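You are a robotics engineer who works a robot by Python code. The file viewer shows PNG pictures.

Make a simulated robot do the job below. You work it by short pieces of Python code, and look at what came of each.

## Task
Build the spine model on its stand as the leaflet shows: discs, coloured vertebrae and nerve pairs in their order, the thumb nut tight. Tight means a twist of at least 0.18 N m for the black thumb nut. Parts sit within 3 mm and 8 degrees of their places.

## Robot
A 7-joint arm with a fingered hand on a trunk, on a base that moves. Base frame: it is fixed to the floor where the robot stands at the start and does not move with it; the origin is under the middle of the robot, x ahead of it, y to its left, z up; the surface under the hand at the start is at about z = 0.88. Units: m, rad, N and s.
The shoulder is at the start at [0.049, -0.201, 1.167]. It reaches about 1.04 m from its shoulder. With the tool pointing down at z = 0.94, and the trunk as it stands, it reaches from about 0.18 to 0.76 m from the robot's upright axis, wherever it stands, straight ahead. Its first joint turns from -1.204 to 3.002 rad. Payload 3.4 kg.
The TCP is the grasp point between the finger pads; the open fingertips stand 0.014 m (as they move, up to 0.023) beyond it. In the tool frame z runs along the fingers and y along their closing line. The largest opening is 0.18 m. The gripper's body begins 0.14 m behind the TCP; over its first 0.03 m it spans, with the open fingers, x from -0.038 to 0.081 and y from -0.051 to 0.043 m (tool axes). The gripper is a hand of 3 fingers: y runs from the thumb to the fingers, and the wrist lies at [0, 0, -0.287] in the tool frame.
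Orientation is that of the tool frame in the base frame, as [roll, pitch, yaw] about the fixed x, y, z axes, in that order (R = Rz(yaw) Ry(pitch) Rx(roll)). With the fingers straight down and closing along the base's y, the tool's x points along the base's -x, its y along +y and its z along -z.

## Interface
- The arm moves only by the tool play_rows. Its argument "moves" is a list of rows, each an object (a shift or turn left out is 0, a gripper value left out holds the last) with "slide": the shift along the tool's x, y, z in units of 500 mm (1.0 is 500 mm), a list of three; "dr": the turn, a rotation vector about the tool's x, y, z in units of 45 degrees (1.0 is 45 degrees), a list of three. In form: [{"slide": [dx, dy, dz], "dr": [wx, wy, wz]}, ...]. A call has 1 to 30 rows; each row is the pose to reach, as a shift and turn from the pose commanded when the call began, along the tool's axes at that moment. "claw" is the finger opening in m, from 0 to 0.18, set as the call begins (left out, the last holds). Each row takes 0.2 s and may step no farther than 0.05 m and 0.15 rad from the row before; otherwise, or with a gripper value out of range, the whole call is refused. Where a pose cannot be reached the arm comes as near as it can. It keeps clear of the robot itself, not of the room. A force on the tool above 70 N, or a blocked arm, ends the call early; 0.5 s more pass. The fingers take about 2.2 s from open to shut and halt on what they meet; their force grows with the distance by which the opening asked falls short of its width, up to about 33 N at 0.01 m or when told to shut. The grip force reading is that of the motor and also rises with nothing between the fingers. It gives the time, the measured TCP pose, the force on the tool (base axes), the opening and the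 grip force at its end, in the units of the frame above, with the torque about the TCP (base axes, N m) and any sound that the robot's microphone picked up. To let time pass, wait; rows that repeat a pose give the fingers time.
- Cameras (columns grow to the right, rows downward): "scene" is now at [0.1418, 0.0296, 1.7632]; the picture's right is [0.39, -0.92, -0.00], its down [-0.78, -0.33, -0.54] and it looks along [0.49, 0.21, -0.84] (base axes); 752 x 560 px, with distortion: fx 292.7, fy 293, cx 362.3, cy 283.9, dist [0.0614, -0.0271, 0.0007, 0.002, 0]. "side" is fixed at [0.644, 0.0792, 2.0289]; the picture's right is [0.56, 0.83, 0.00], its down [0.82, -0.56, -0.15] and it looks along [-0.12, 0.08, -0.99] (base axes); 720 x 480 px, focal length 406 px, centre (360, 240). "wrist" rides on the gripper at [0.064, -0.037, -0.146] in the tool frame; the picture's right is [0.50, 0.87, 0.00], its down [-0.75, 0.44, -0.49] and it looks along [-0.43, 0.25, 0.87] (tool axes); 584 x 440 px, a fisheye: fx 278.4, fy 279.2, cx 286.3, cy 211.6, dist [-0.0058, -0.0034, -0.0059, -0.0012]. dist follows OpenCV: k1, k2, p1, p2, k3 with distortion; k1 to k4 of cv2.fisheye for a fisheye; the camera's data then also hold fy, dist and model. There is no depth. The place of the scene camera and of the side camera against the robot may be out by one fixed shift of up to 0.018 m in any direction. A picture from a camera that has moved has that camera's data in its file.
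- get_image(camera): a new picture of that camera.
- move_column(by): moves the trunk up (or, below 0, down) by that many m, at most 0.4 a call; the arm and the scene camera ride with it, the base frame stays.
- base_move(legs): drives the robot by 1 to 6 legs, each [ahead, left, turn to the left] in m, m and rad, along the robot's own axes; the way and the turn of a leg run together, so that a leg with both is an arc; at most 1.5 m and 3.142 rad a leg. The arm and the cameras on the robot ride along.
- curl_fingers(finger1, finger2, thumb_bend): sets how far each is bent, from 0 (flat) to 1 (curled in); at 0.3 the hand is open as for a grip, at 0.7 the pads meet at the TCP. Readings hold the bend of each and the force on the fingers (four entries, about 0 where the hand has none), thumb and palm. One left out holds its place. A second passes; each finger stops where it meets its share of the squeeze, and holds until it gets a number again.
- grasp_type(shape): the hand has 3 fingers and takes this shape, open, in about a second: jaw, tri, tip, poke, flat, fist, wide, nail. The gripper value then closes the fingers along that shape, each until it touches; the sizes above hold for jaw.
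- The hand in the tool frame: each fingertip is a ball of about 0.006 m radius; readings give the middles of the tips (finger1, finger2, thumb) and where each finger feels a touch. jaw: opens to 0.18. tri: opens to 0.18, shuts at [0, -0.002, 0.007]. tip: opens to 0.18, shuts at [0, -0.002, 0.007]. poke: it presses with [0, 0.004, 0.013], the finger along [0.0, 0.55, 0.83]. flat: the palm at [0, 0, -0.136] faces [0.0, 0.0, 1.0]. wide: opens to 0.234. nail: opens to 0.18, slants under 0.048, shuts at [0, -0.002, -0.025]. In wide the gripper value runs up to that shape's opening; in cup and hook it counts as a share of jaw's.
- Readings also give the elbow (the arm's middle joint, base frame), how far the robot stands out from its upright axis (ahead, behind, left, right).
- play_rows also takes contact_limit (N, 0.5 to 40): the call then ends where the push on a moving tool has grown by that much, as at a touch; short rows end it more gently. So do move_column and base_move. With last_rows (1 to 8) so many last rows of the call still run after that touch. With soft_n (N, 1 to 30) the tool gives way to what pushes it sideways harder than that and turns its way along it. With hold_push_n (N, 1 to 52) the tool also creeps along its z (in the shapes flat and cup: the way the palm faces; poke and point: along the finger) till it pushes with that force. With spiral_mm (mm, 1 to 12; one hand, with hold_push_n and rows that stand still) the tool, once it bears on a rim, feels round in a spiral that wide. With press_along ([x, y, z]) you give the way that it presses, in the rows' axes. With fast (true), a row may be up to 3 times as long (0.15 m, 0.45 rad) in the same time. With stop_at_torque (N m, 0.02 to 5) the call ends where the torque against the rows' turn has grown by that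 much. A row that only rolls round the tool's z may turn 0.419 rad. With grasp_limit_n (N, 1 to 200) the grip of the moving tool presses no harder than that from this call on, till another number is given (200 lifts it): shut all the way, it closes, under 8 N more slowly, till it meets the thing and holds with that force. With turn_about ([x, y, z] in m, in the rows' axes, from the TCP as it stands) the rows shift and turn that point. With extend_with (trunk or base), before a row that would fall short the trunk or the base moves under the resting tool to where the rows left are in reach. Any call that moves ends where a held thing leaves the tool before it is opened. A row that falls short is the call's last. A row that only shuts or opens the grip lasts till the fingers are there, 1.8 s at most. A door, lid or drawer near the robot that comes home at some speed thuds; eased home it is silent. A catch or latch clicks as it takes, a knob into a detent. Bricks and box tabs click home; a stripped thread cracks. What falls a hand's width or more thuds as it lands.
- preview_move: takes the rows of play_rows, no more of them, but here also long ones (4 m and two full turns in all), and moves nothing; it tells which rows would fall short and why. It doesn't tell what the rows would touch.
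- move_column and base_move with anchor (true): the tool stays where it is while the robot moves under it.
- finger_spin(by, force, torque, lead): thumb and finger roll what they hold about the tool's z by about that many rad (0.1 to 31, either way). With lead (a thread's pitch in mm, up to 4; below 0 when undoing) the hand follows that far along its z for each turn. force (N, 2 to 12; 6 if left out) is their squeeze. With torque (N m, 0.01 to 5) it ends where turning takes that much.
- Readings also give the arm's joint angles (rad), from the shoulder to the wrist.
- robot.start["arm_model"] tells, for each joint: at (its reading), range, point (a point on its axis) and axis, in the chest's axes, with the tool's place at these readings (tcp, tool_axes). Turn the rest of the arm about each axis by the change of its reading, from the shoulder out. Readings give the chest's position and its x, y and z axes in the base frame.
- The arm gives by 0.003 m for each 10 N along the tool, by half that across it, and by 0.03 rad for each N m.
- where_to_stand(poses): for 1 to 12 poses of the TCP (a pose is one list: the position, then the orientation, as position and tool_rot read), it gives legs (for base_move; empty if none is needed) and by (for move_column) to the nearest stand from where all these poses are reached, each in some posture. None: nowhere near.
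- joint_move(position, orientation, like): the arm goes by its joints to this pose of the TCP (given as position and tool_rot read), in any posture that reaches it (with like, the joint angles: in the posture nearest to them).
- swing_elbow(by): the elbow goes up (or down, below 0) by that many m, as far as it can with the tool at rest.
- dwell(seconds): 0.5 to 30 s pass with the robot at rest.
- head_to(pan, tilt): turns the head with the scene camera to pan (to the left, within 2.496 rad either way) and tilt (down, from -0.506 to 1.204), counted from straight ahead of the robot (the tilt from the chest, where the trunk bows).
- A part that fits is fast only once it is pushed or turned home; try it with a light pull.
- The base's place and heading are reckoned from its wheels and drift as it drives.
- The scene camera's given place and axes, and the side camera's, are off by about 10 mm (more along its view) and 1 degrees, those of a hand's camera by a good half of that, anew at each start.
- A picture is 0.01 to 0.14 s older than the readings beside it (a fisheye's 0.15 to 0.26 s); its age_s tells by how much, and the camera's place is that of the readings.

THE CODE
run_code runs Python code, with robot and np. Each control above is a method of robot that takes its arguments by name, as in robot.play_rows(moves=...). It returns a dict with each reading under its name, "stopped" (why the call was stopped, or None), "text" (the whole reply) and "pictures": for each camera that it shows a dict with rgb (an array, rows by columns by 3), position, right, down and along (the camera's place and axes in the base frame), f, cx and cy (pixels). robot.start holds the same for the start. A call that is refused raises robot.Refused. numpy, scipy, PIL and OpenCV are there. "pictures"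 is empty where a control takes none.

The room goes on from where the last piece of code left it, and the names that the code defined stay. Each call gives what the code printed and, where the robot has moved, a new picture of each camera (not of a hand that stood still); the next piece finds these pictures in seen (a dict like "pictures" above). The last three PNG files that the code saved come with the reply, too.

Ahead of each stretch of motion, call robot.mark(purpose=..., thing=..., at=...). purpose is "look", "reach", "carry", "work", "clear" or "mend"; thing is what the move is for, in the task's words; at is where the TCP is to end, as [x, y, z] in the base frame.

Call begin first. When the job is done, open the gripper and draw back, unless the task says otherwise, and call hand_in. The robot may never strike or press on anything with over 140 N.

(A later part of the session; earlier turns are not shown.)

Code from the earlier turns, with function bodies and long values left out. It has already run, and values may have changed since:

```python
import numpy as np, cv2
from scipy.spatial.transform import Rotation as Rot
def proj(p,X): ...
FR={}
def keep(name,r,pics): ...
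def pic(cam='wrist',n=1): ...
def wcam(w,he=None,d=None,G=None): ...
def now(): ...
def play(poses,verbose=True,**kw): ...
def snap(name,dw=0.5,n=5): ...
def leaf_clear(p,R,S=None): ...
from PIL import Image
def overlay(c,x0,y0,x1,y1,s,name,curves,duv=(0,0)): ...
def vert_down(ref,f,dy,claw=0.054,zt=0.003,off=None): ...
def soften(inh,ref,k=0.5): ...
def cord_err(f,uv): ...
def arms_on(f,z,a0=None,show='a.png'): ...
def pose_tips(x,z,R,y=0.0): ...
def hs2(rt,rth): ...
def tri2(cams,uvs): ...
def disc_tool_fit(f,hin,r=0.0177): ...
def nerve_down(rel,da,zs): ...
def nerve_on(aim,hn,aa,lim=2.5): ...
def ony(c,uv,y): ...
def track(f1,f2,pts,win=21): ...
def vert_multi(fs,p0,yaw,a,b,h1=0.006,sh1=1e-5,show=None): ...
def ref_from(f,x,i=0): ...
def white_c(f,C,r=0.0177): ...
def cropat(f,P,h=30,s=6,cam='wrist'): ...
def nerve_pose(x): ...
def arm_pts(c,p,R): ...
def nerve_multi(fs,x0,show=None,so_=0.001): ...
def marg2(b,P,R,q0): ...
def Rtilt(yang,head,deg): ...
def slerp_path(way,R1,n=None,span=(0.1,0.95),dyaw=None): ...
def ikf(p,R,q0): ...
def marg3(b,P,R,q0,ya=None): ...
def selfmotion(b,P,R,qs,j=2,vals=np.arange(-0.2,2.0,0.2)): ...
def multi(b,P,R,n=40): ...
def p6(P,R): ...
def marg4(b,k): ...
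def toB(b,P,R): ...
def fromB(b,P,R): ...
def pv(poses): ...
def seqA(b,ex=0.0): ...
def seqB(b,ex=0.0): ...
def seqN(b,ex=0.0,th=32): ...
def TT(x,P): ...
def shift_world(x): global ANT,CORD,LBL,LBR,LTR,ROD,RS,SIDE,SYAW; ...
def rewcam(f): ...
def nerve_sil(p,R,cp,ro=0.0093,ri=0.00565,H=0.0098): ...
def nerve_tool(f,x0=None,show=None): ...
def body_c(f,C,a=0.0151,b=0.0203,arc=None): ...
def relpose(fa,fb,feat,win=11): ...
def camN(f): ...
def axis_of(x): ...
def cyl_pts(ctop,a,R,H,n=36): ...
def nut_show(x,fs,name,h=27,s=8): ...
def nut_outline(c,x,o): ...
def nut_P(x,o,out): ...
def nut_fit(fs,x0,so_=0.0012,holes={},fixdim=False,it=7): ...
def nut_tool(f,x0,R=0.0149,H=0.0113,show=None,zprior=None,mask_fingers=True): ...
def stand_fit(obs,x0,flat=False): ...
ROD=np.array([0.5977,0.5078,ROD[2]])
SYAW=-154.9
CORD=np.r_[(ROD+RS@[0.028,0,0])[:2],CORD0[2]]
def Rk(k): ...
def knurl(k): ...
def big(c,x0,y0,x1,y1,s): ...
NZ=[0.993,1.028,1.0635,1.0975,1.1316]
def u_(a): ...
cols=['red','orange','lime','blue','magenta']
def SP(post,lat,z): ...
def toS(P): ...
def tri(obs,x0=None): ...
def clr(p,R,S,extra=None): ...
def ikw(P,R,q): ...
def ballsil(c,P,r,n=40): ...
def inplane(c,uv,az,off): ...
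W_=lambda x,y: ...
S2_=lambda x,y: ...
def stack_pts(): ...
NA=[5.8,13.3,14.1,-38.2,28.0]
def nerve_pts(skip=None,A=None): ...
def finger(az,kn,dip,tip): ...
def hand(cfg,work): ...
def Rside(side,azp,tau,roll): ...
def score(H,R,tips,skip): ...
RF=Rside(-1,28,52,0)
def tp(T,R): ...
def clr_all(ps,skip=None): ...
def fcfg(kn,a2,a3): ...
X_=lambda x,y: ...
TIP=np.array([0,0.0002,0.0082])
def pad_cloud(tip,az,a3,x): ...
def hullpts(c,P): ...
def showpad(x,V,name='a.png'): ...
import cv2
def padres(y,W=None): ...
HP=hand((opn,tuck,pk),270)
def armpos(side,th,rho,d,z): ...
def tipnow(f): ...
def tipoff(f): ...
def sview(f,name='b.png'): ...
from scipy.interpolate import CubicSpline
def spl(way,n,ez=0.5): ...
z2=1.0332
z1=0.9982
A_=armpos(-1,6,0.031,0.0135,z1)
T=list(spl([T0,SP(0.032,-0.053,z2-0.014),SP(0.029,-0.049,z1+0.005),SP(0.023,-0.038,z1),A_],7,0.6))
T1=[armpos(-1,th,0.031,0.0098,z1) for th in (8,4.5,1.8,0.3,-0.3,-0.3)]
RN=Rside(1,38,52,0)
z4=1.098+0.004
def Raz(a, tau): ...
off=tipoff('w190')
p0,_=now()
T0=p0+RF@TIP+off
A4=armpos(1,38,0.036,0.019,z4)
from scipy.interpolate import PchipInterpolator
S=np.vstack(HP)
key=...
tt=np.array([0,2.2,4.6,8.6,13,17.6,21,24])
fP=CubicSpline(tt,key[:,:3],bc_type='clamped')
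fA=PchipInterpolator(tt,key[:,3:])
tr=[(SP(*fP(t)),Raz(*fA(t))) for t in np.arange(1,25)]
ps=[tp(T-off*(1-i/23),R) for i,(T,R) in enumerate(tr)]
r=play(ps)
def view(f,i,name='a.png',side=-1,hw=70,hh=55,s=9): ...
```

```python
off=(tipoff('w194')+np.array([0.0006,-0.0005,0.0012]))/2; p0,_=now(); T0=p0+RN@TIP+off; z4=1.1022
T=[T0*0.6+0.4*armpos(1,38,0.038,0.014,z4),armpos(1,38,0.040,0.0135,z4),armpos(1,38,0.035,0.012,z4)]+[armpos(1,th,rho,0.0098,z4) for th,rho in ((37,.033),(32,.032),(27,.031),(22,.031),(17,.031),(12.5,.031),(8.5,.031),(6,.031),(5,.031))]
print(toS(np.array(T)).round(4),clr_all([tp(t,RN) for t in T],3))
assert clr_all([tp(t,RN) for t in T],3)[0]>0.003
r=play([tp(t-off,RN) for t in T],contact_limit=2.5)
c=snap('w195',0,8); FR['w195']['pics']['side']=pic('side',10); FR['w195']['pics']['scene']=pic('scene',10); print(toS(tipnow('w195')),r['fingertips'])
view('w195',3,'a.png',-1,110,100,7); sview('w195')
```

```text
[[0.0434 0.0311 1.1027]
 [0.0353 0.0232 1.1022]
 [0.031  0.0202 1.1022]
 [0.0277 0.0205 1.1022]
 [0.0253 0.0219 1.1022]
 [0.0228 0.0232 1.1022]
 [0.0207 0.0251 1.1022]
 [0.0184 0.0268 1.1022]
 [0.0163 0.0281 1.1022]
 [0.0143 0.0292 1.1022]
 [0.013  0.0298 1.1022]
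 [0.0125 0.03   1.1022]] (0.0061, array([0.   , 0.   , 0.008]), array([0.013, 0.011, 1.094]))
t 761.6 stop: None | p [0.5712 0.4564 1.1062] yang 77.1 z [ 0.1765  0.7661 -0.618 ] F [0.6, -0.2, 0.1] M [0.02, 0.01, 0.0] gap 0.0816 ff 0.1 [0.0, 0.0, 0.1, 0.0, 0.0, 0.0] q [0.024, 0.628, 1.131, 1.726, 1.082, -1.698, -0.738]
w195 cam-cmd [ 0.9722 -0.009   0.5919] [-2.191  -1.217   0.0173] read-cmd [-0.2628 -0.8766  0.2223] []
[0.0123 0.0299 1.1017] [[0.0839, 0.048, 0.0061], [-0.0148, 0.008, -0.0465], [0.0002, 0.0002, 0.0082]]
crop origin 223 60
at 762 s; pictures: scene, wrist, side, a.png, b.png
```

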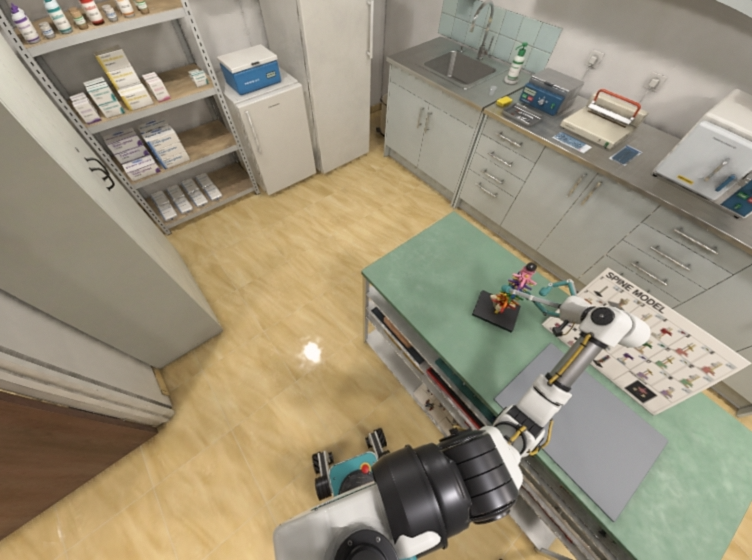

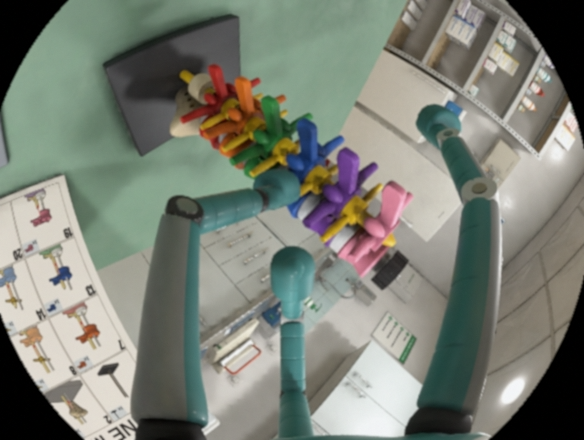

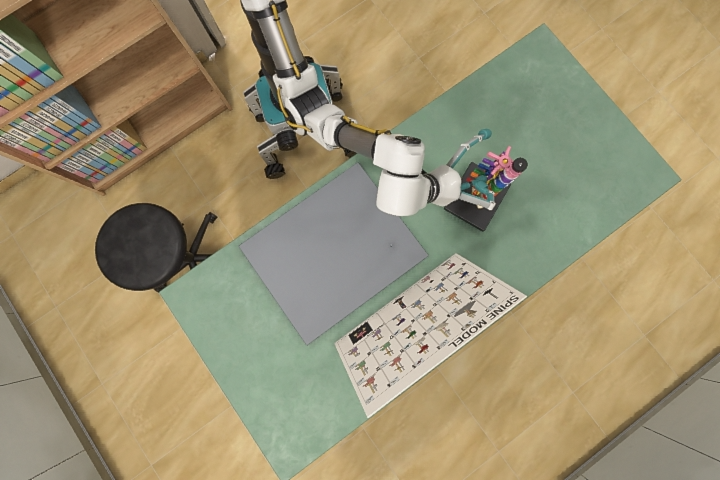

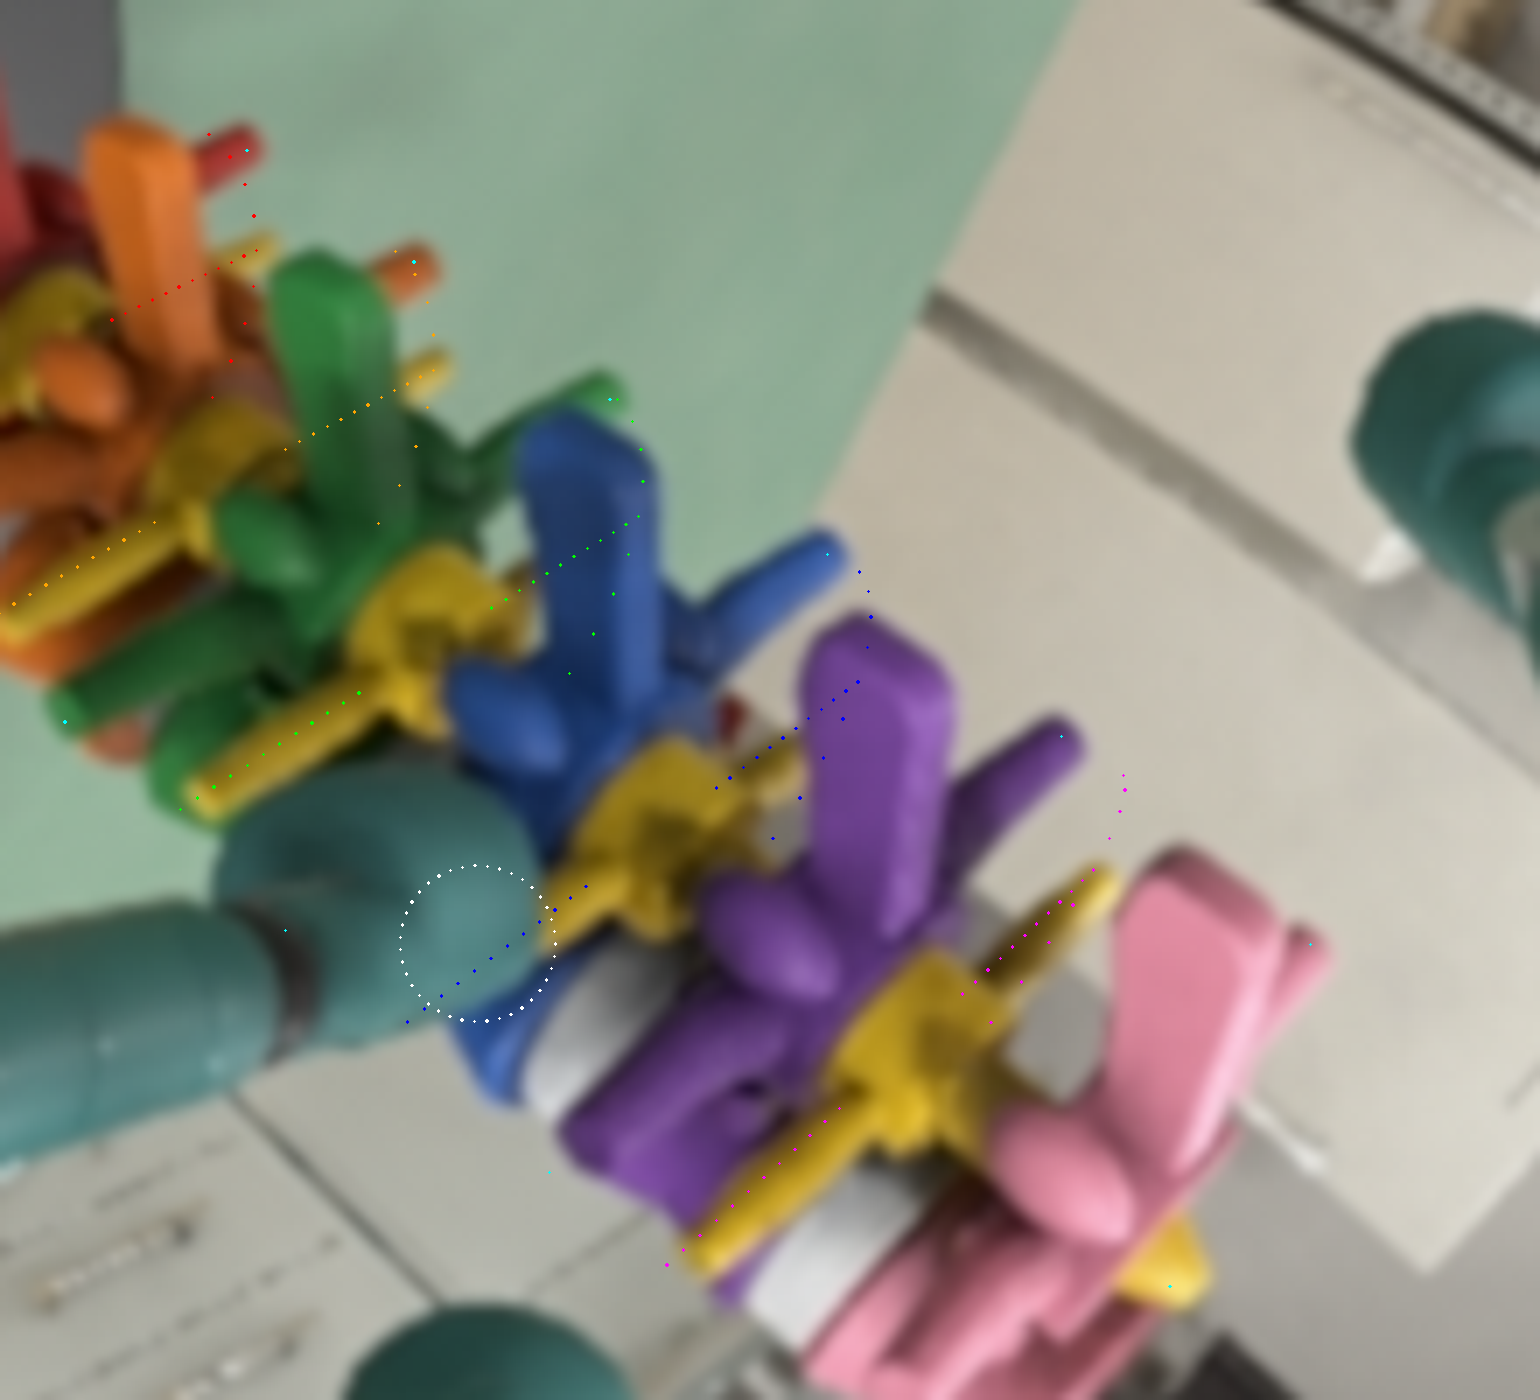

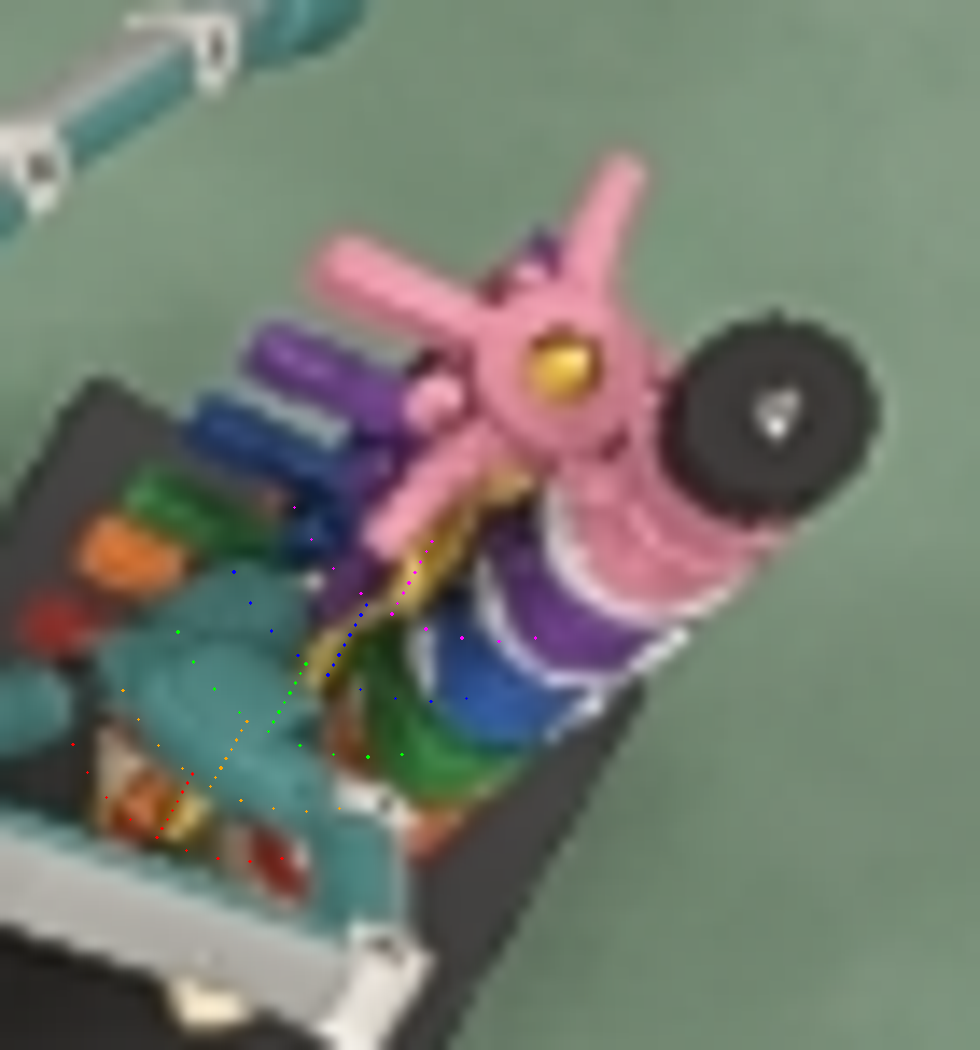

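```python
T1=[armpos(1,th,0.031,0.0098,z4+0.0003) for th in (2.6,0.8,-0.3,-0.6,-0.6)]
r=play([tp(t-off,RN) for t in T1],contact_limit=2.5)
keep('w196',r,{'wrist':pic('wrist',3),'side':pic('side',6)}); FR['w196']['cmd']=now(); print(toS(tipnow('w196')))
assert not r['stopped']
NA[3]=0
T=spl([T1[-1],SP(0.020,0.039,z4),SP(0.045,0.060,z4+0.006),SP(0.080,0.085,z4+0.030)],7,0.6)
robot.mark(purpose='clear',thing='fourth nerve pair',at=list(np.round(tp(T[-1],RN)[0],4)))
print([round(clr(*tp(t,RN),S,nerve_pts())[0]*1e3) for t in T])
r=play([tp(t-off,RN) for t in T])
c=snap('w197',0,10); FR['w197']['pics']['side']=pic('side',12); FR['w197']['pics']['scene']=pic('scene',12)
view('w197',2,'a.png',-1,110,100,7); sview('w197')
Image.fromarray(big(FR['w197']['pics']['scene'],465,250,555,340,12)).save('c.png')
```

```text
t 762.7 stop: None | p [0.575  0.4563 1.1057] yang 77.1 z [ 0.1752  0.767  -0.6172] F [0.4, 0.9, 0.6] M [-0.01, -0.03, -0.01] gap 0.0816 ff 0.1 [0.0, 0.1, 0.0, 0.0, 0.1, 0.0] q [0.026, 0.637, 1.129, 1.712, 1.084, -1.695, -0.744]
[0.0091 0.0311 1.102 ]
[7, 17, 31, 45, 58, 69, 77]
t 765.3 stop: None | p [0.5348 0.38   1.1344] yang 77.1 z [ 0.1752  0.767  -0.6172] F [-0.1, 0.0, 0.2] M [0.01, 0.02, -0.01] gap 0.0816 ff 0.1 [0.0, 0.0, 0.1, 0.0, 0.0, 0.0] q [-0.236, 0.625, 1.33, 1.873, 1.295, -1.726, -0.672]
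w197 cam-cmd [ 1.9775 -0.1303  0.2644] [-3.9265 -2.0766 -2.5923] read-cmd [ 1.1761  1.1529 -1.5777] []
crop origin 200 43
at 765 s; pictures: scene, wrist, side, a.png, b.png, c.png
```

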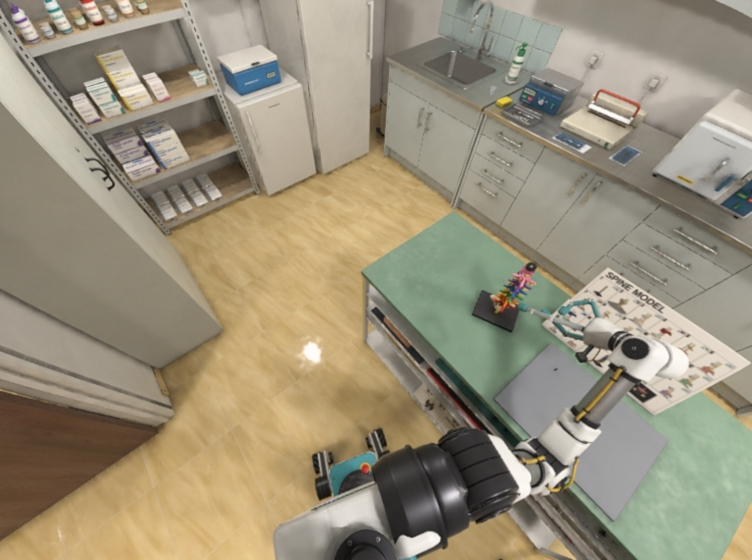

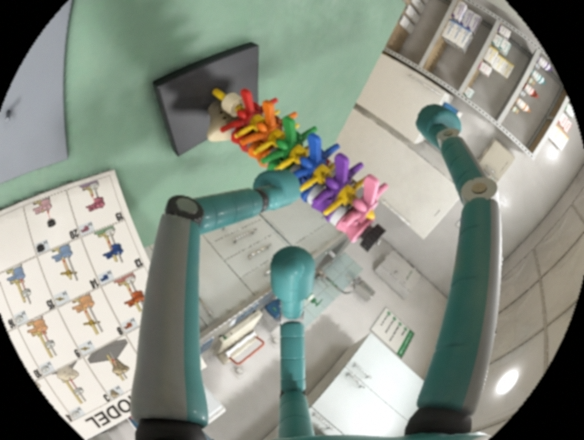

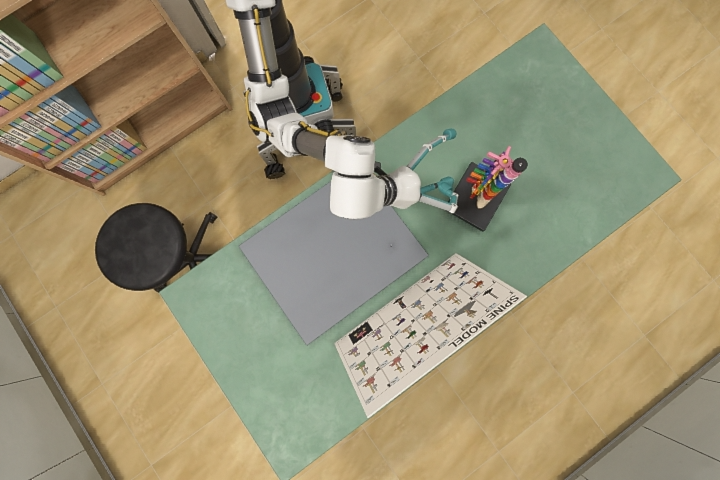

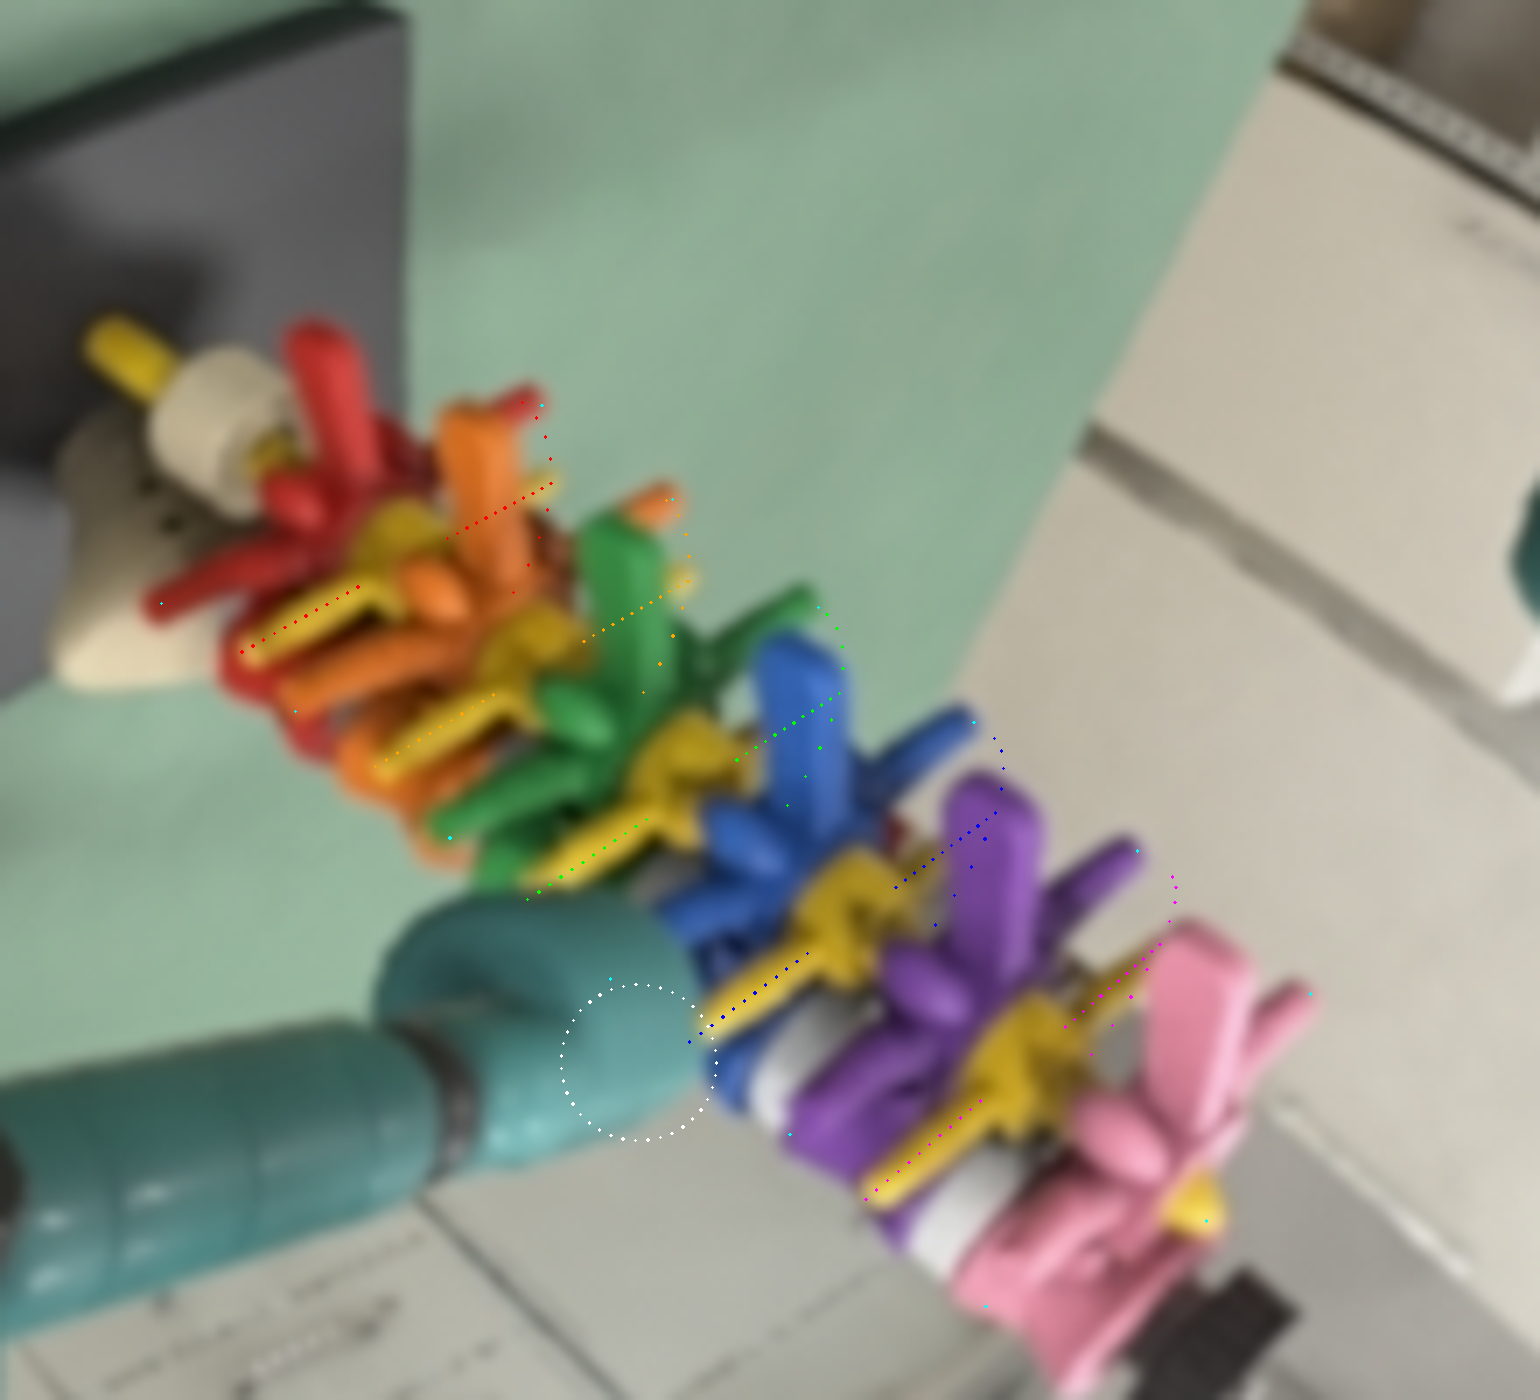

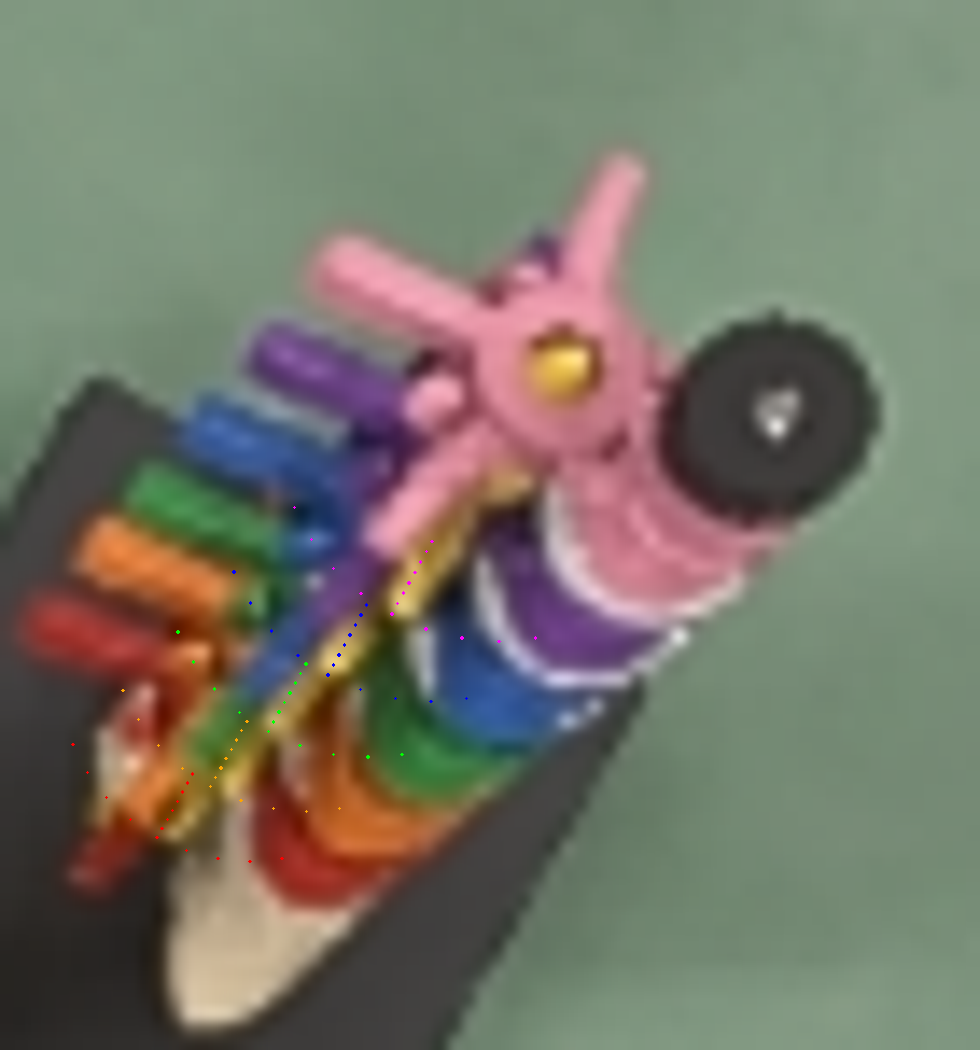

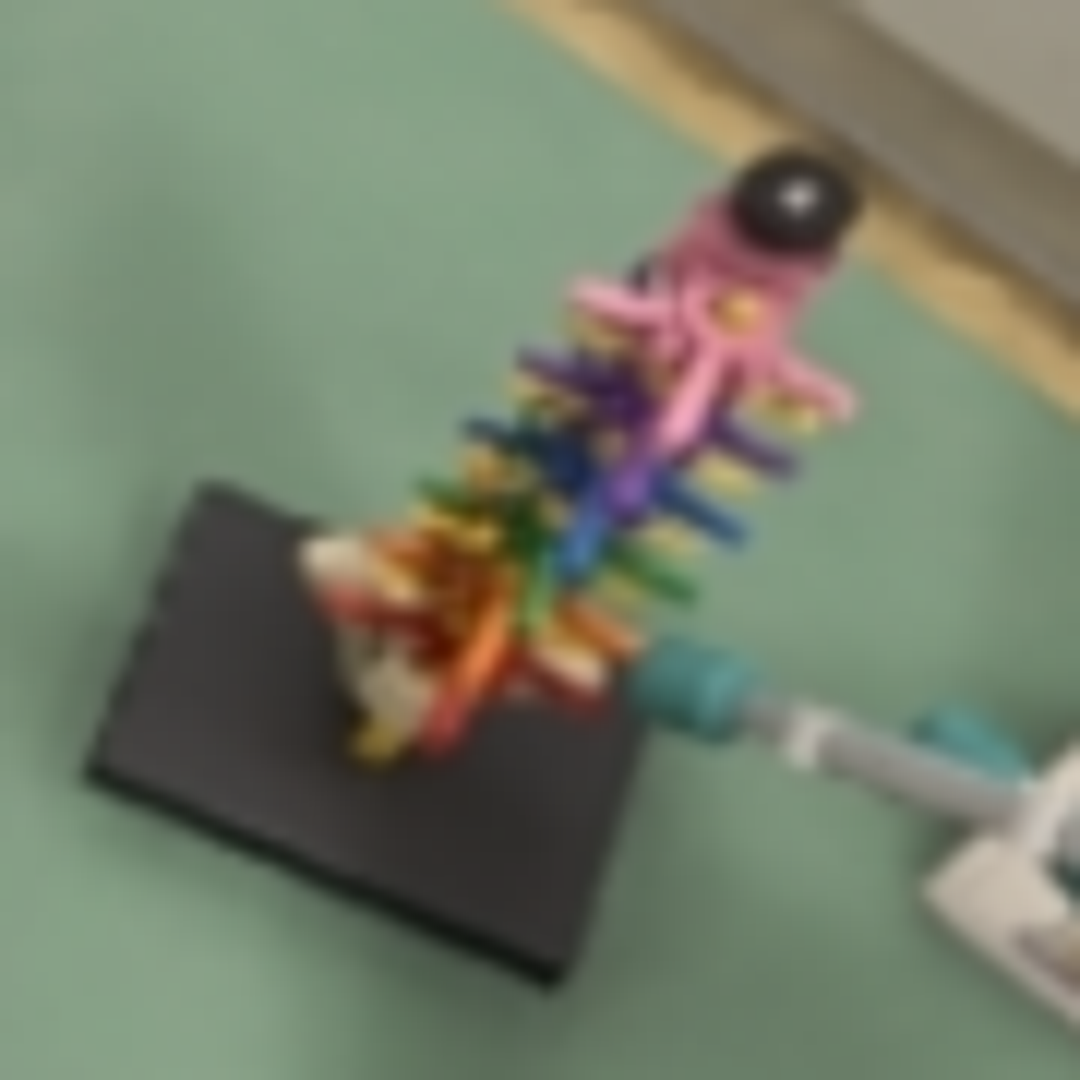

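```python
def upright(f,w=0.11,z0=0.935,z1=1.195,px=0.0002,C=None):
    c=wcam(FR[f]['pics']['wrist']); C=SP(-0.028,0,0) if C is None else C; v=C-c['position']; v[2]=0; v/=np.linalg.norm(v); rt=np.array([v[1],-v[0],0])
    X,Z=np.meshgrid(np.arange(-w/2,w/2,px),np.arange(z1,z0,-px)); P=C+X.reshape(-1,1)*rt+Z.reshape(-1,1)*np.array([0,0,1.]); u=proj(c,P).astype('float32')
    return np.clip(cv2.remap(c['rgb'].astype('float32'),u[:,0].reshape(X.shape),u[:,1].reshape(X.shape),cv2.INTER_CUBIC),0,255).astype('uint8')
Image.fromarray(np.hstack([upright(f,0.075) for f in ('w182','w185','w188','w192','w193')])).save('a.png')
Image.fromarray(np.hstack([upright(f,0.09) for f in ('w194','w195','w196','w197')])).save('b.png')
```

```text
at 765 s; pictures: a.png, b.png
```

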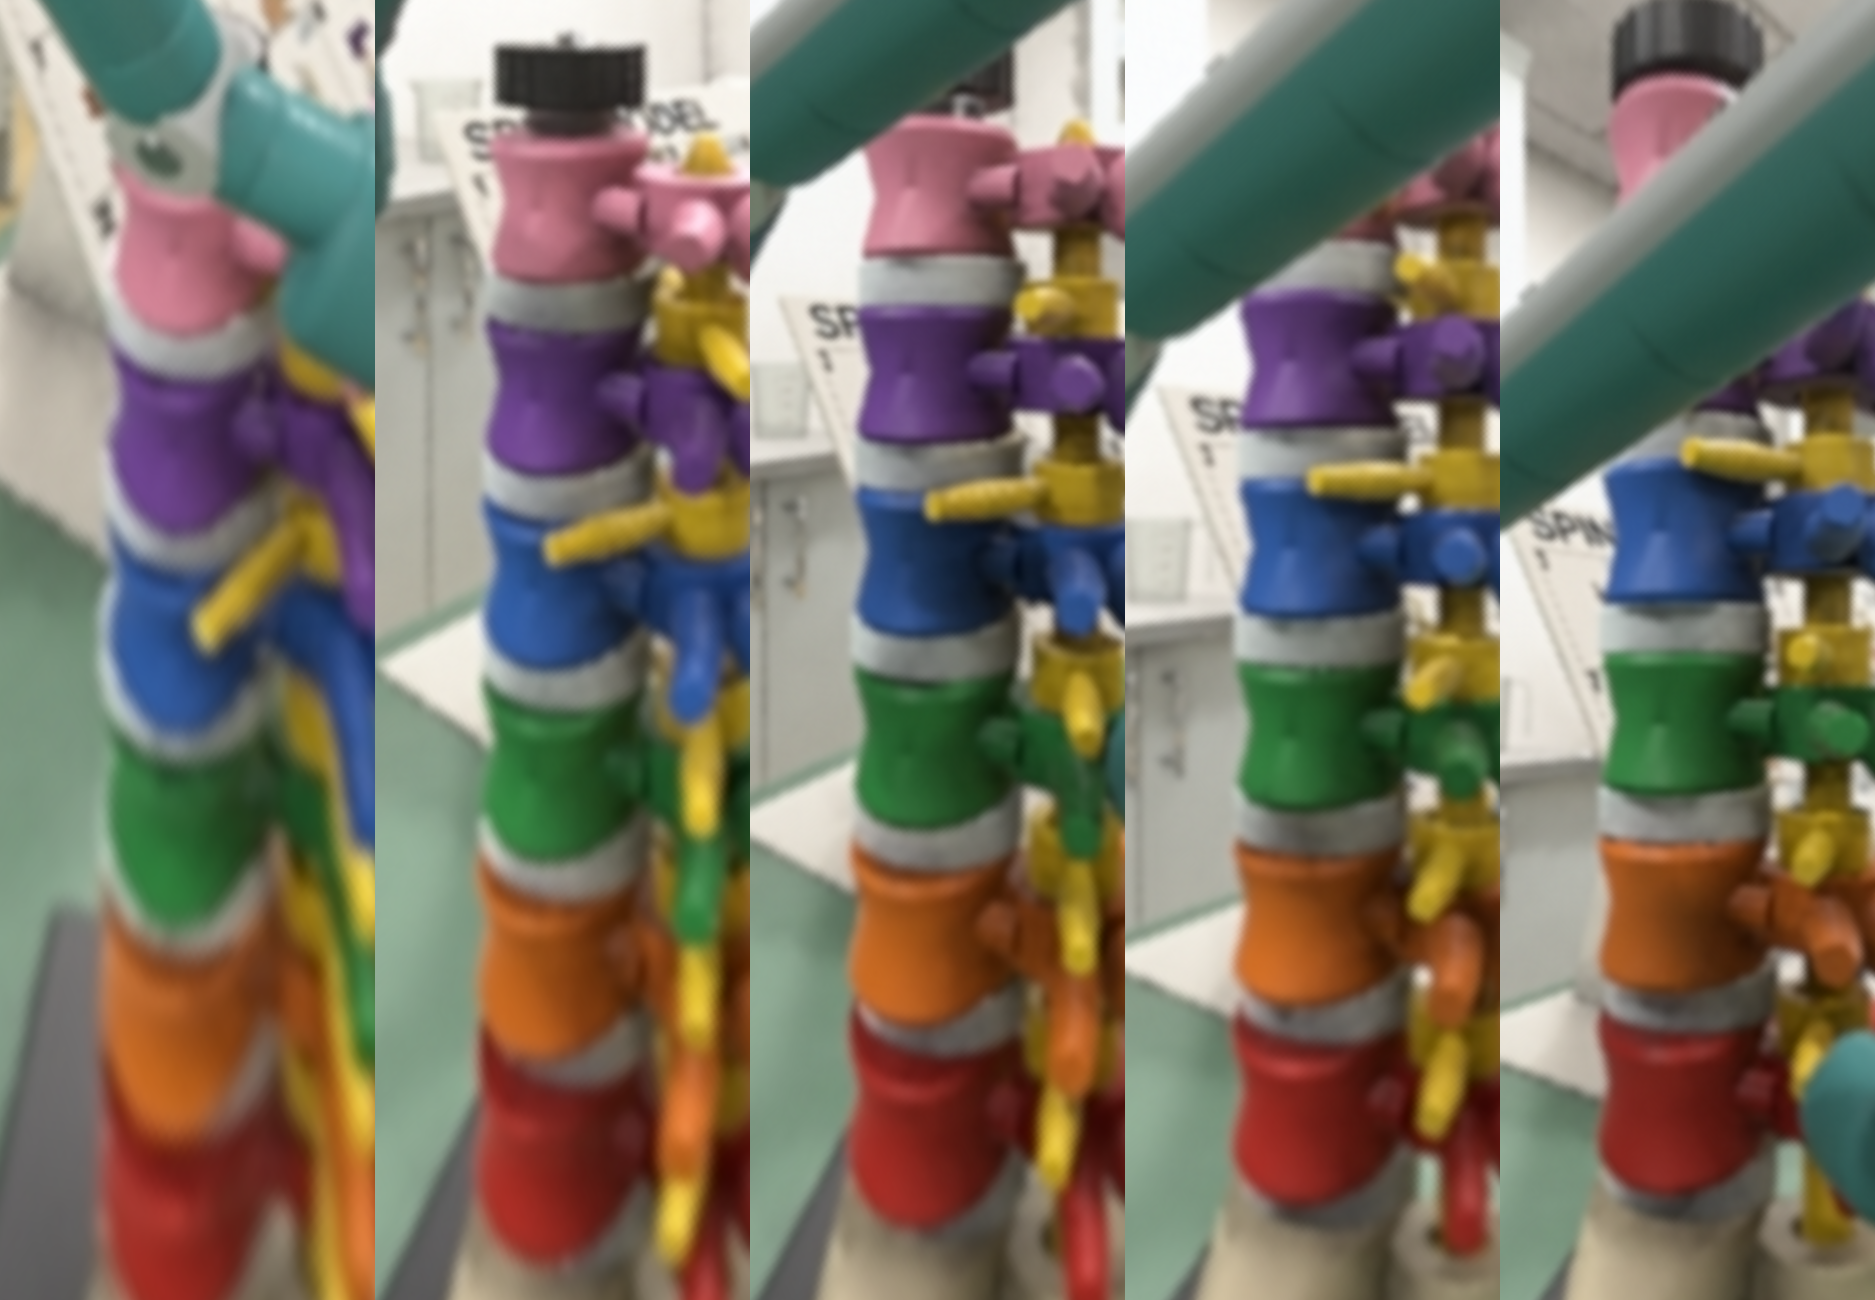

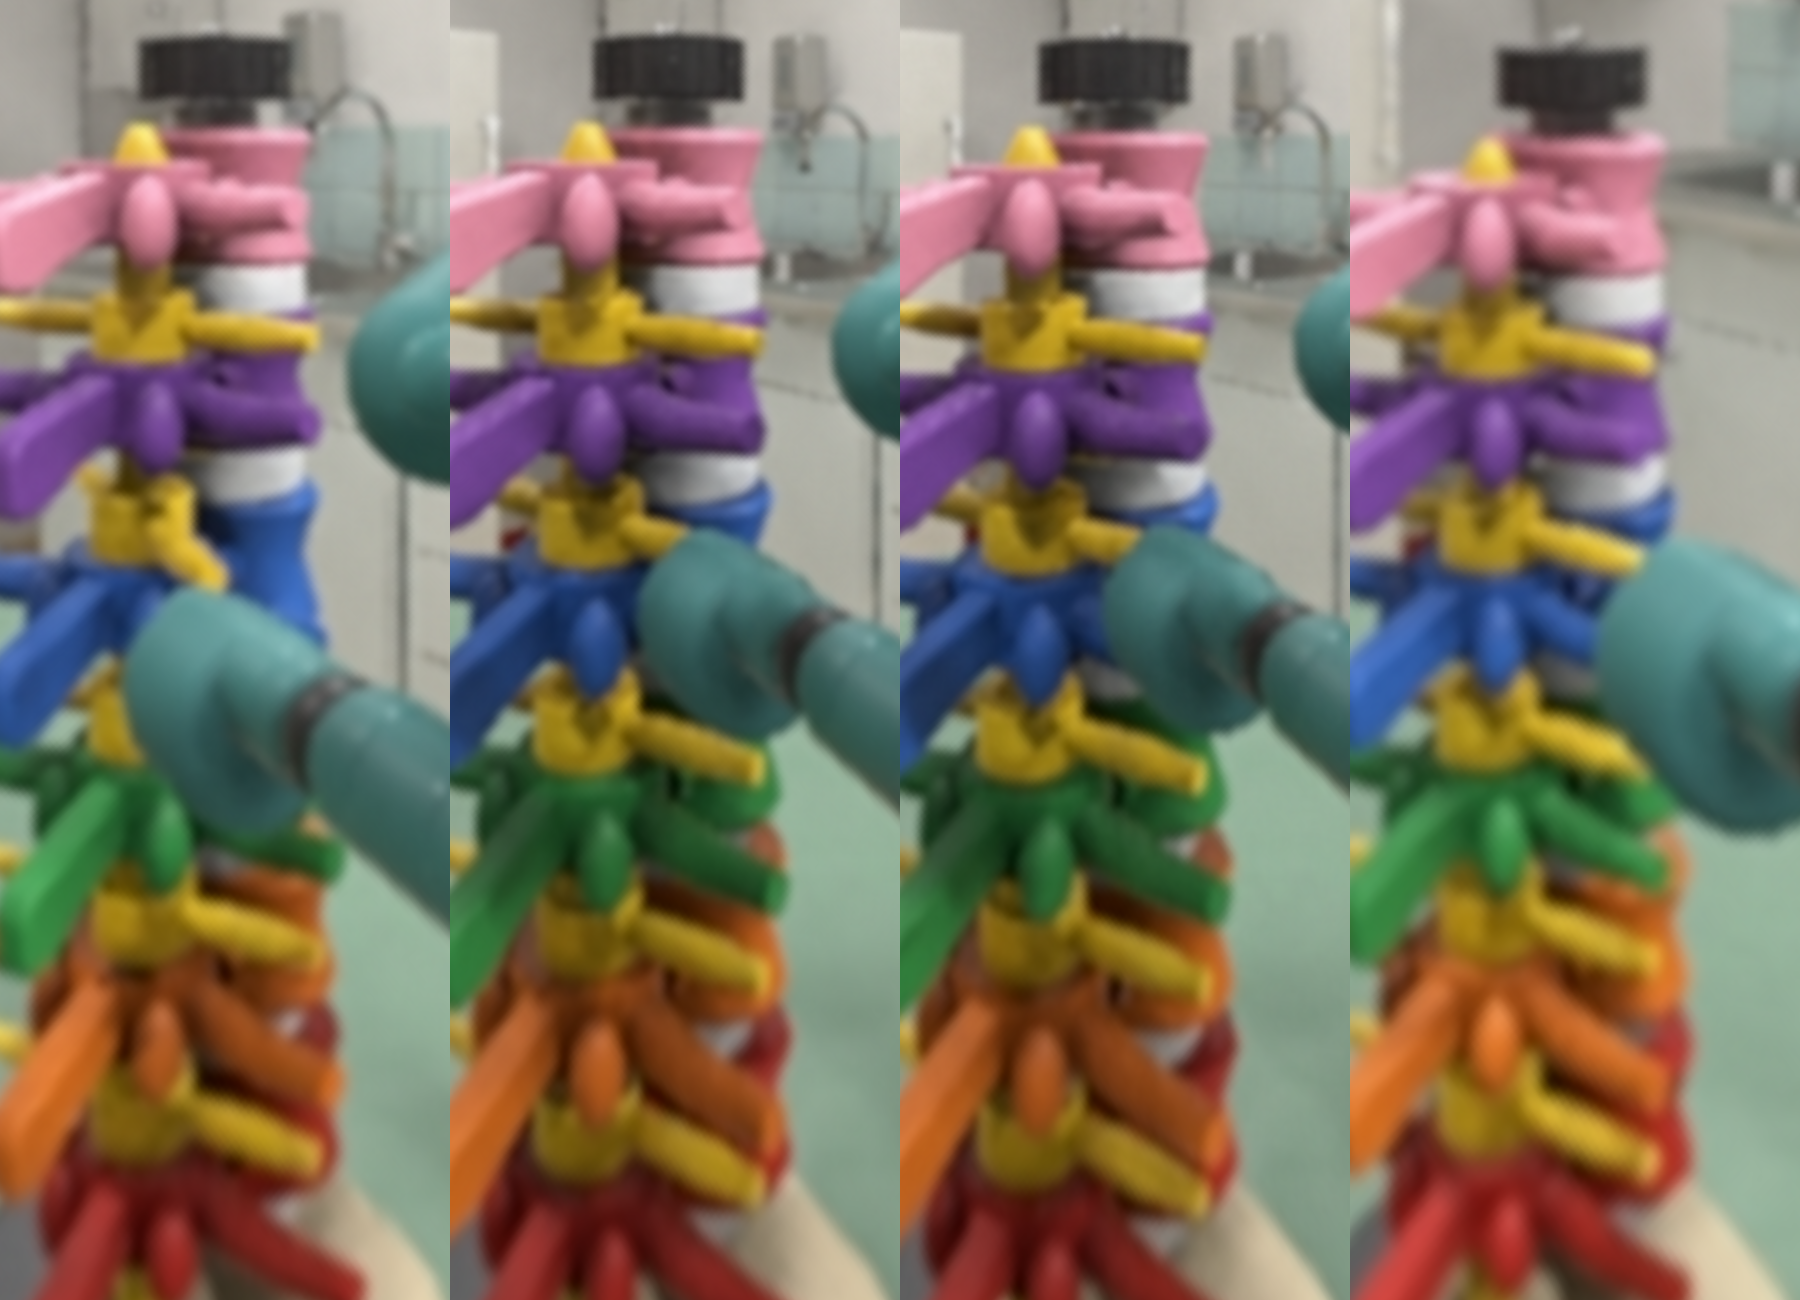

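```python
Image.fromarray(np.vstack([np.hstack([upright(f,0.05,1.155,1.195,0.00008) for f in fs]) for fs in (('w185','w186','w187'),('w194','w195','w196'))])).save('a.png')
Image.fromarray(np.hstack([upright(f,0.14,0.87,1.02,0.00022) for f in ('w192','w193','w197')])).save('b.png')
ks=[k for k in FR if 'side' in FR[k]['pics']]; print(ks[:3],ks[-3:])
A0_=robot.start['pictures']['side']['rgb']; A1_=FR['w197']['pics']['side']['rgb']
Image.fromarray(np.hstack([big({'rgb':A0_},220,80,620,430,2),big({'rgb':A1_},220,80,620,430,2)])).save('c.png')
```

```text
['w0', 'w1', 'w2'] ['w195', 'w196', 'w197']
at 765 s; pictures: a.png, b.png, c.png
```

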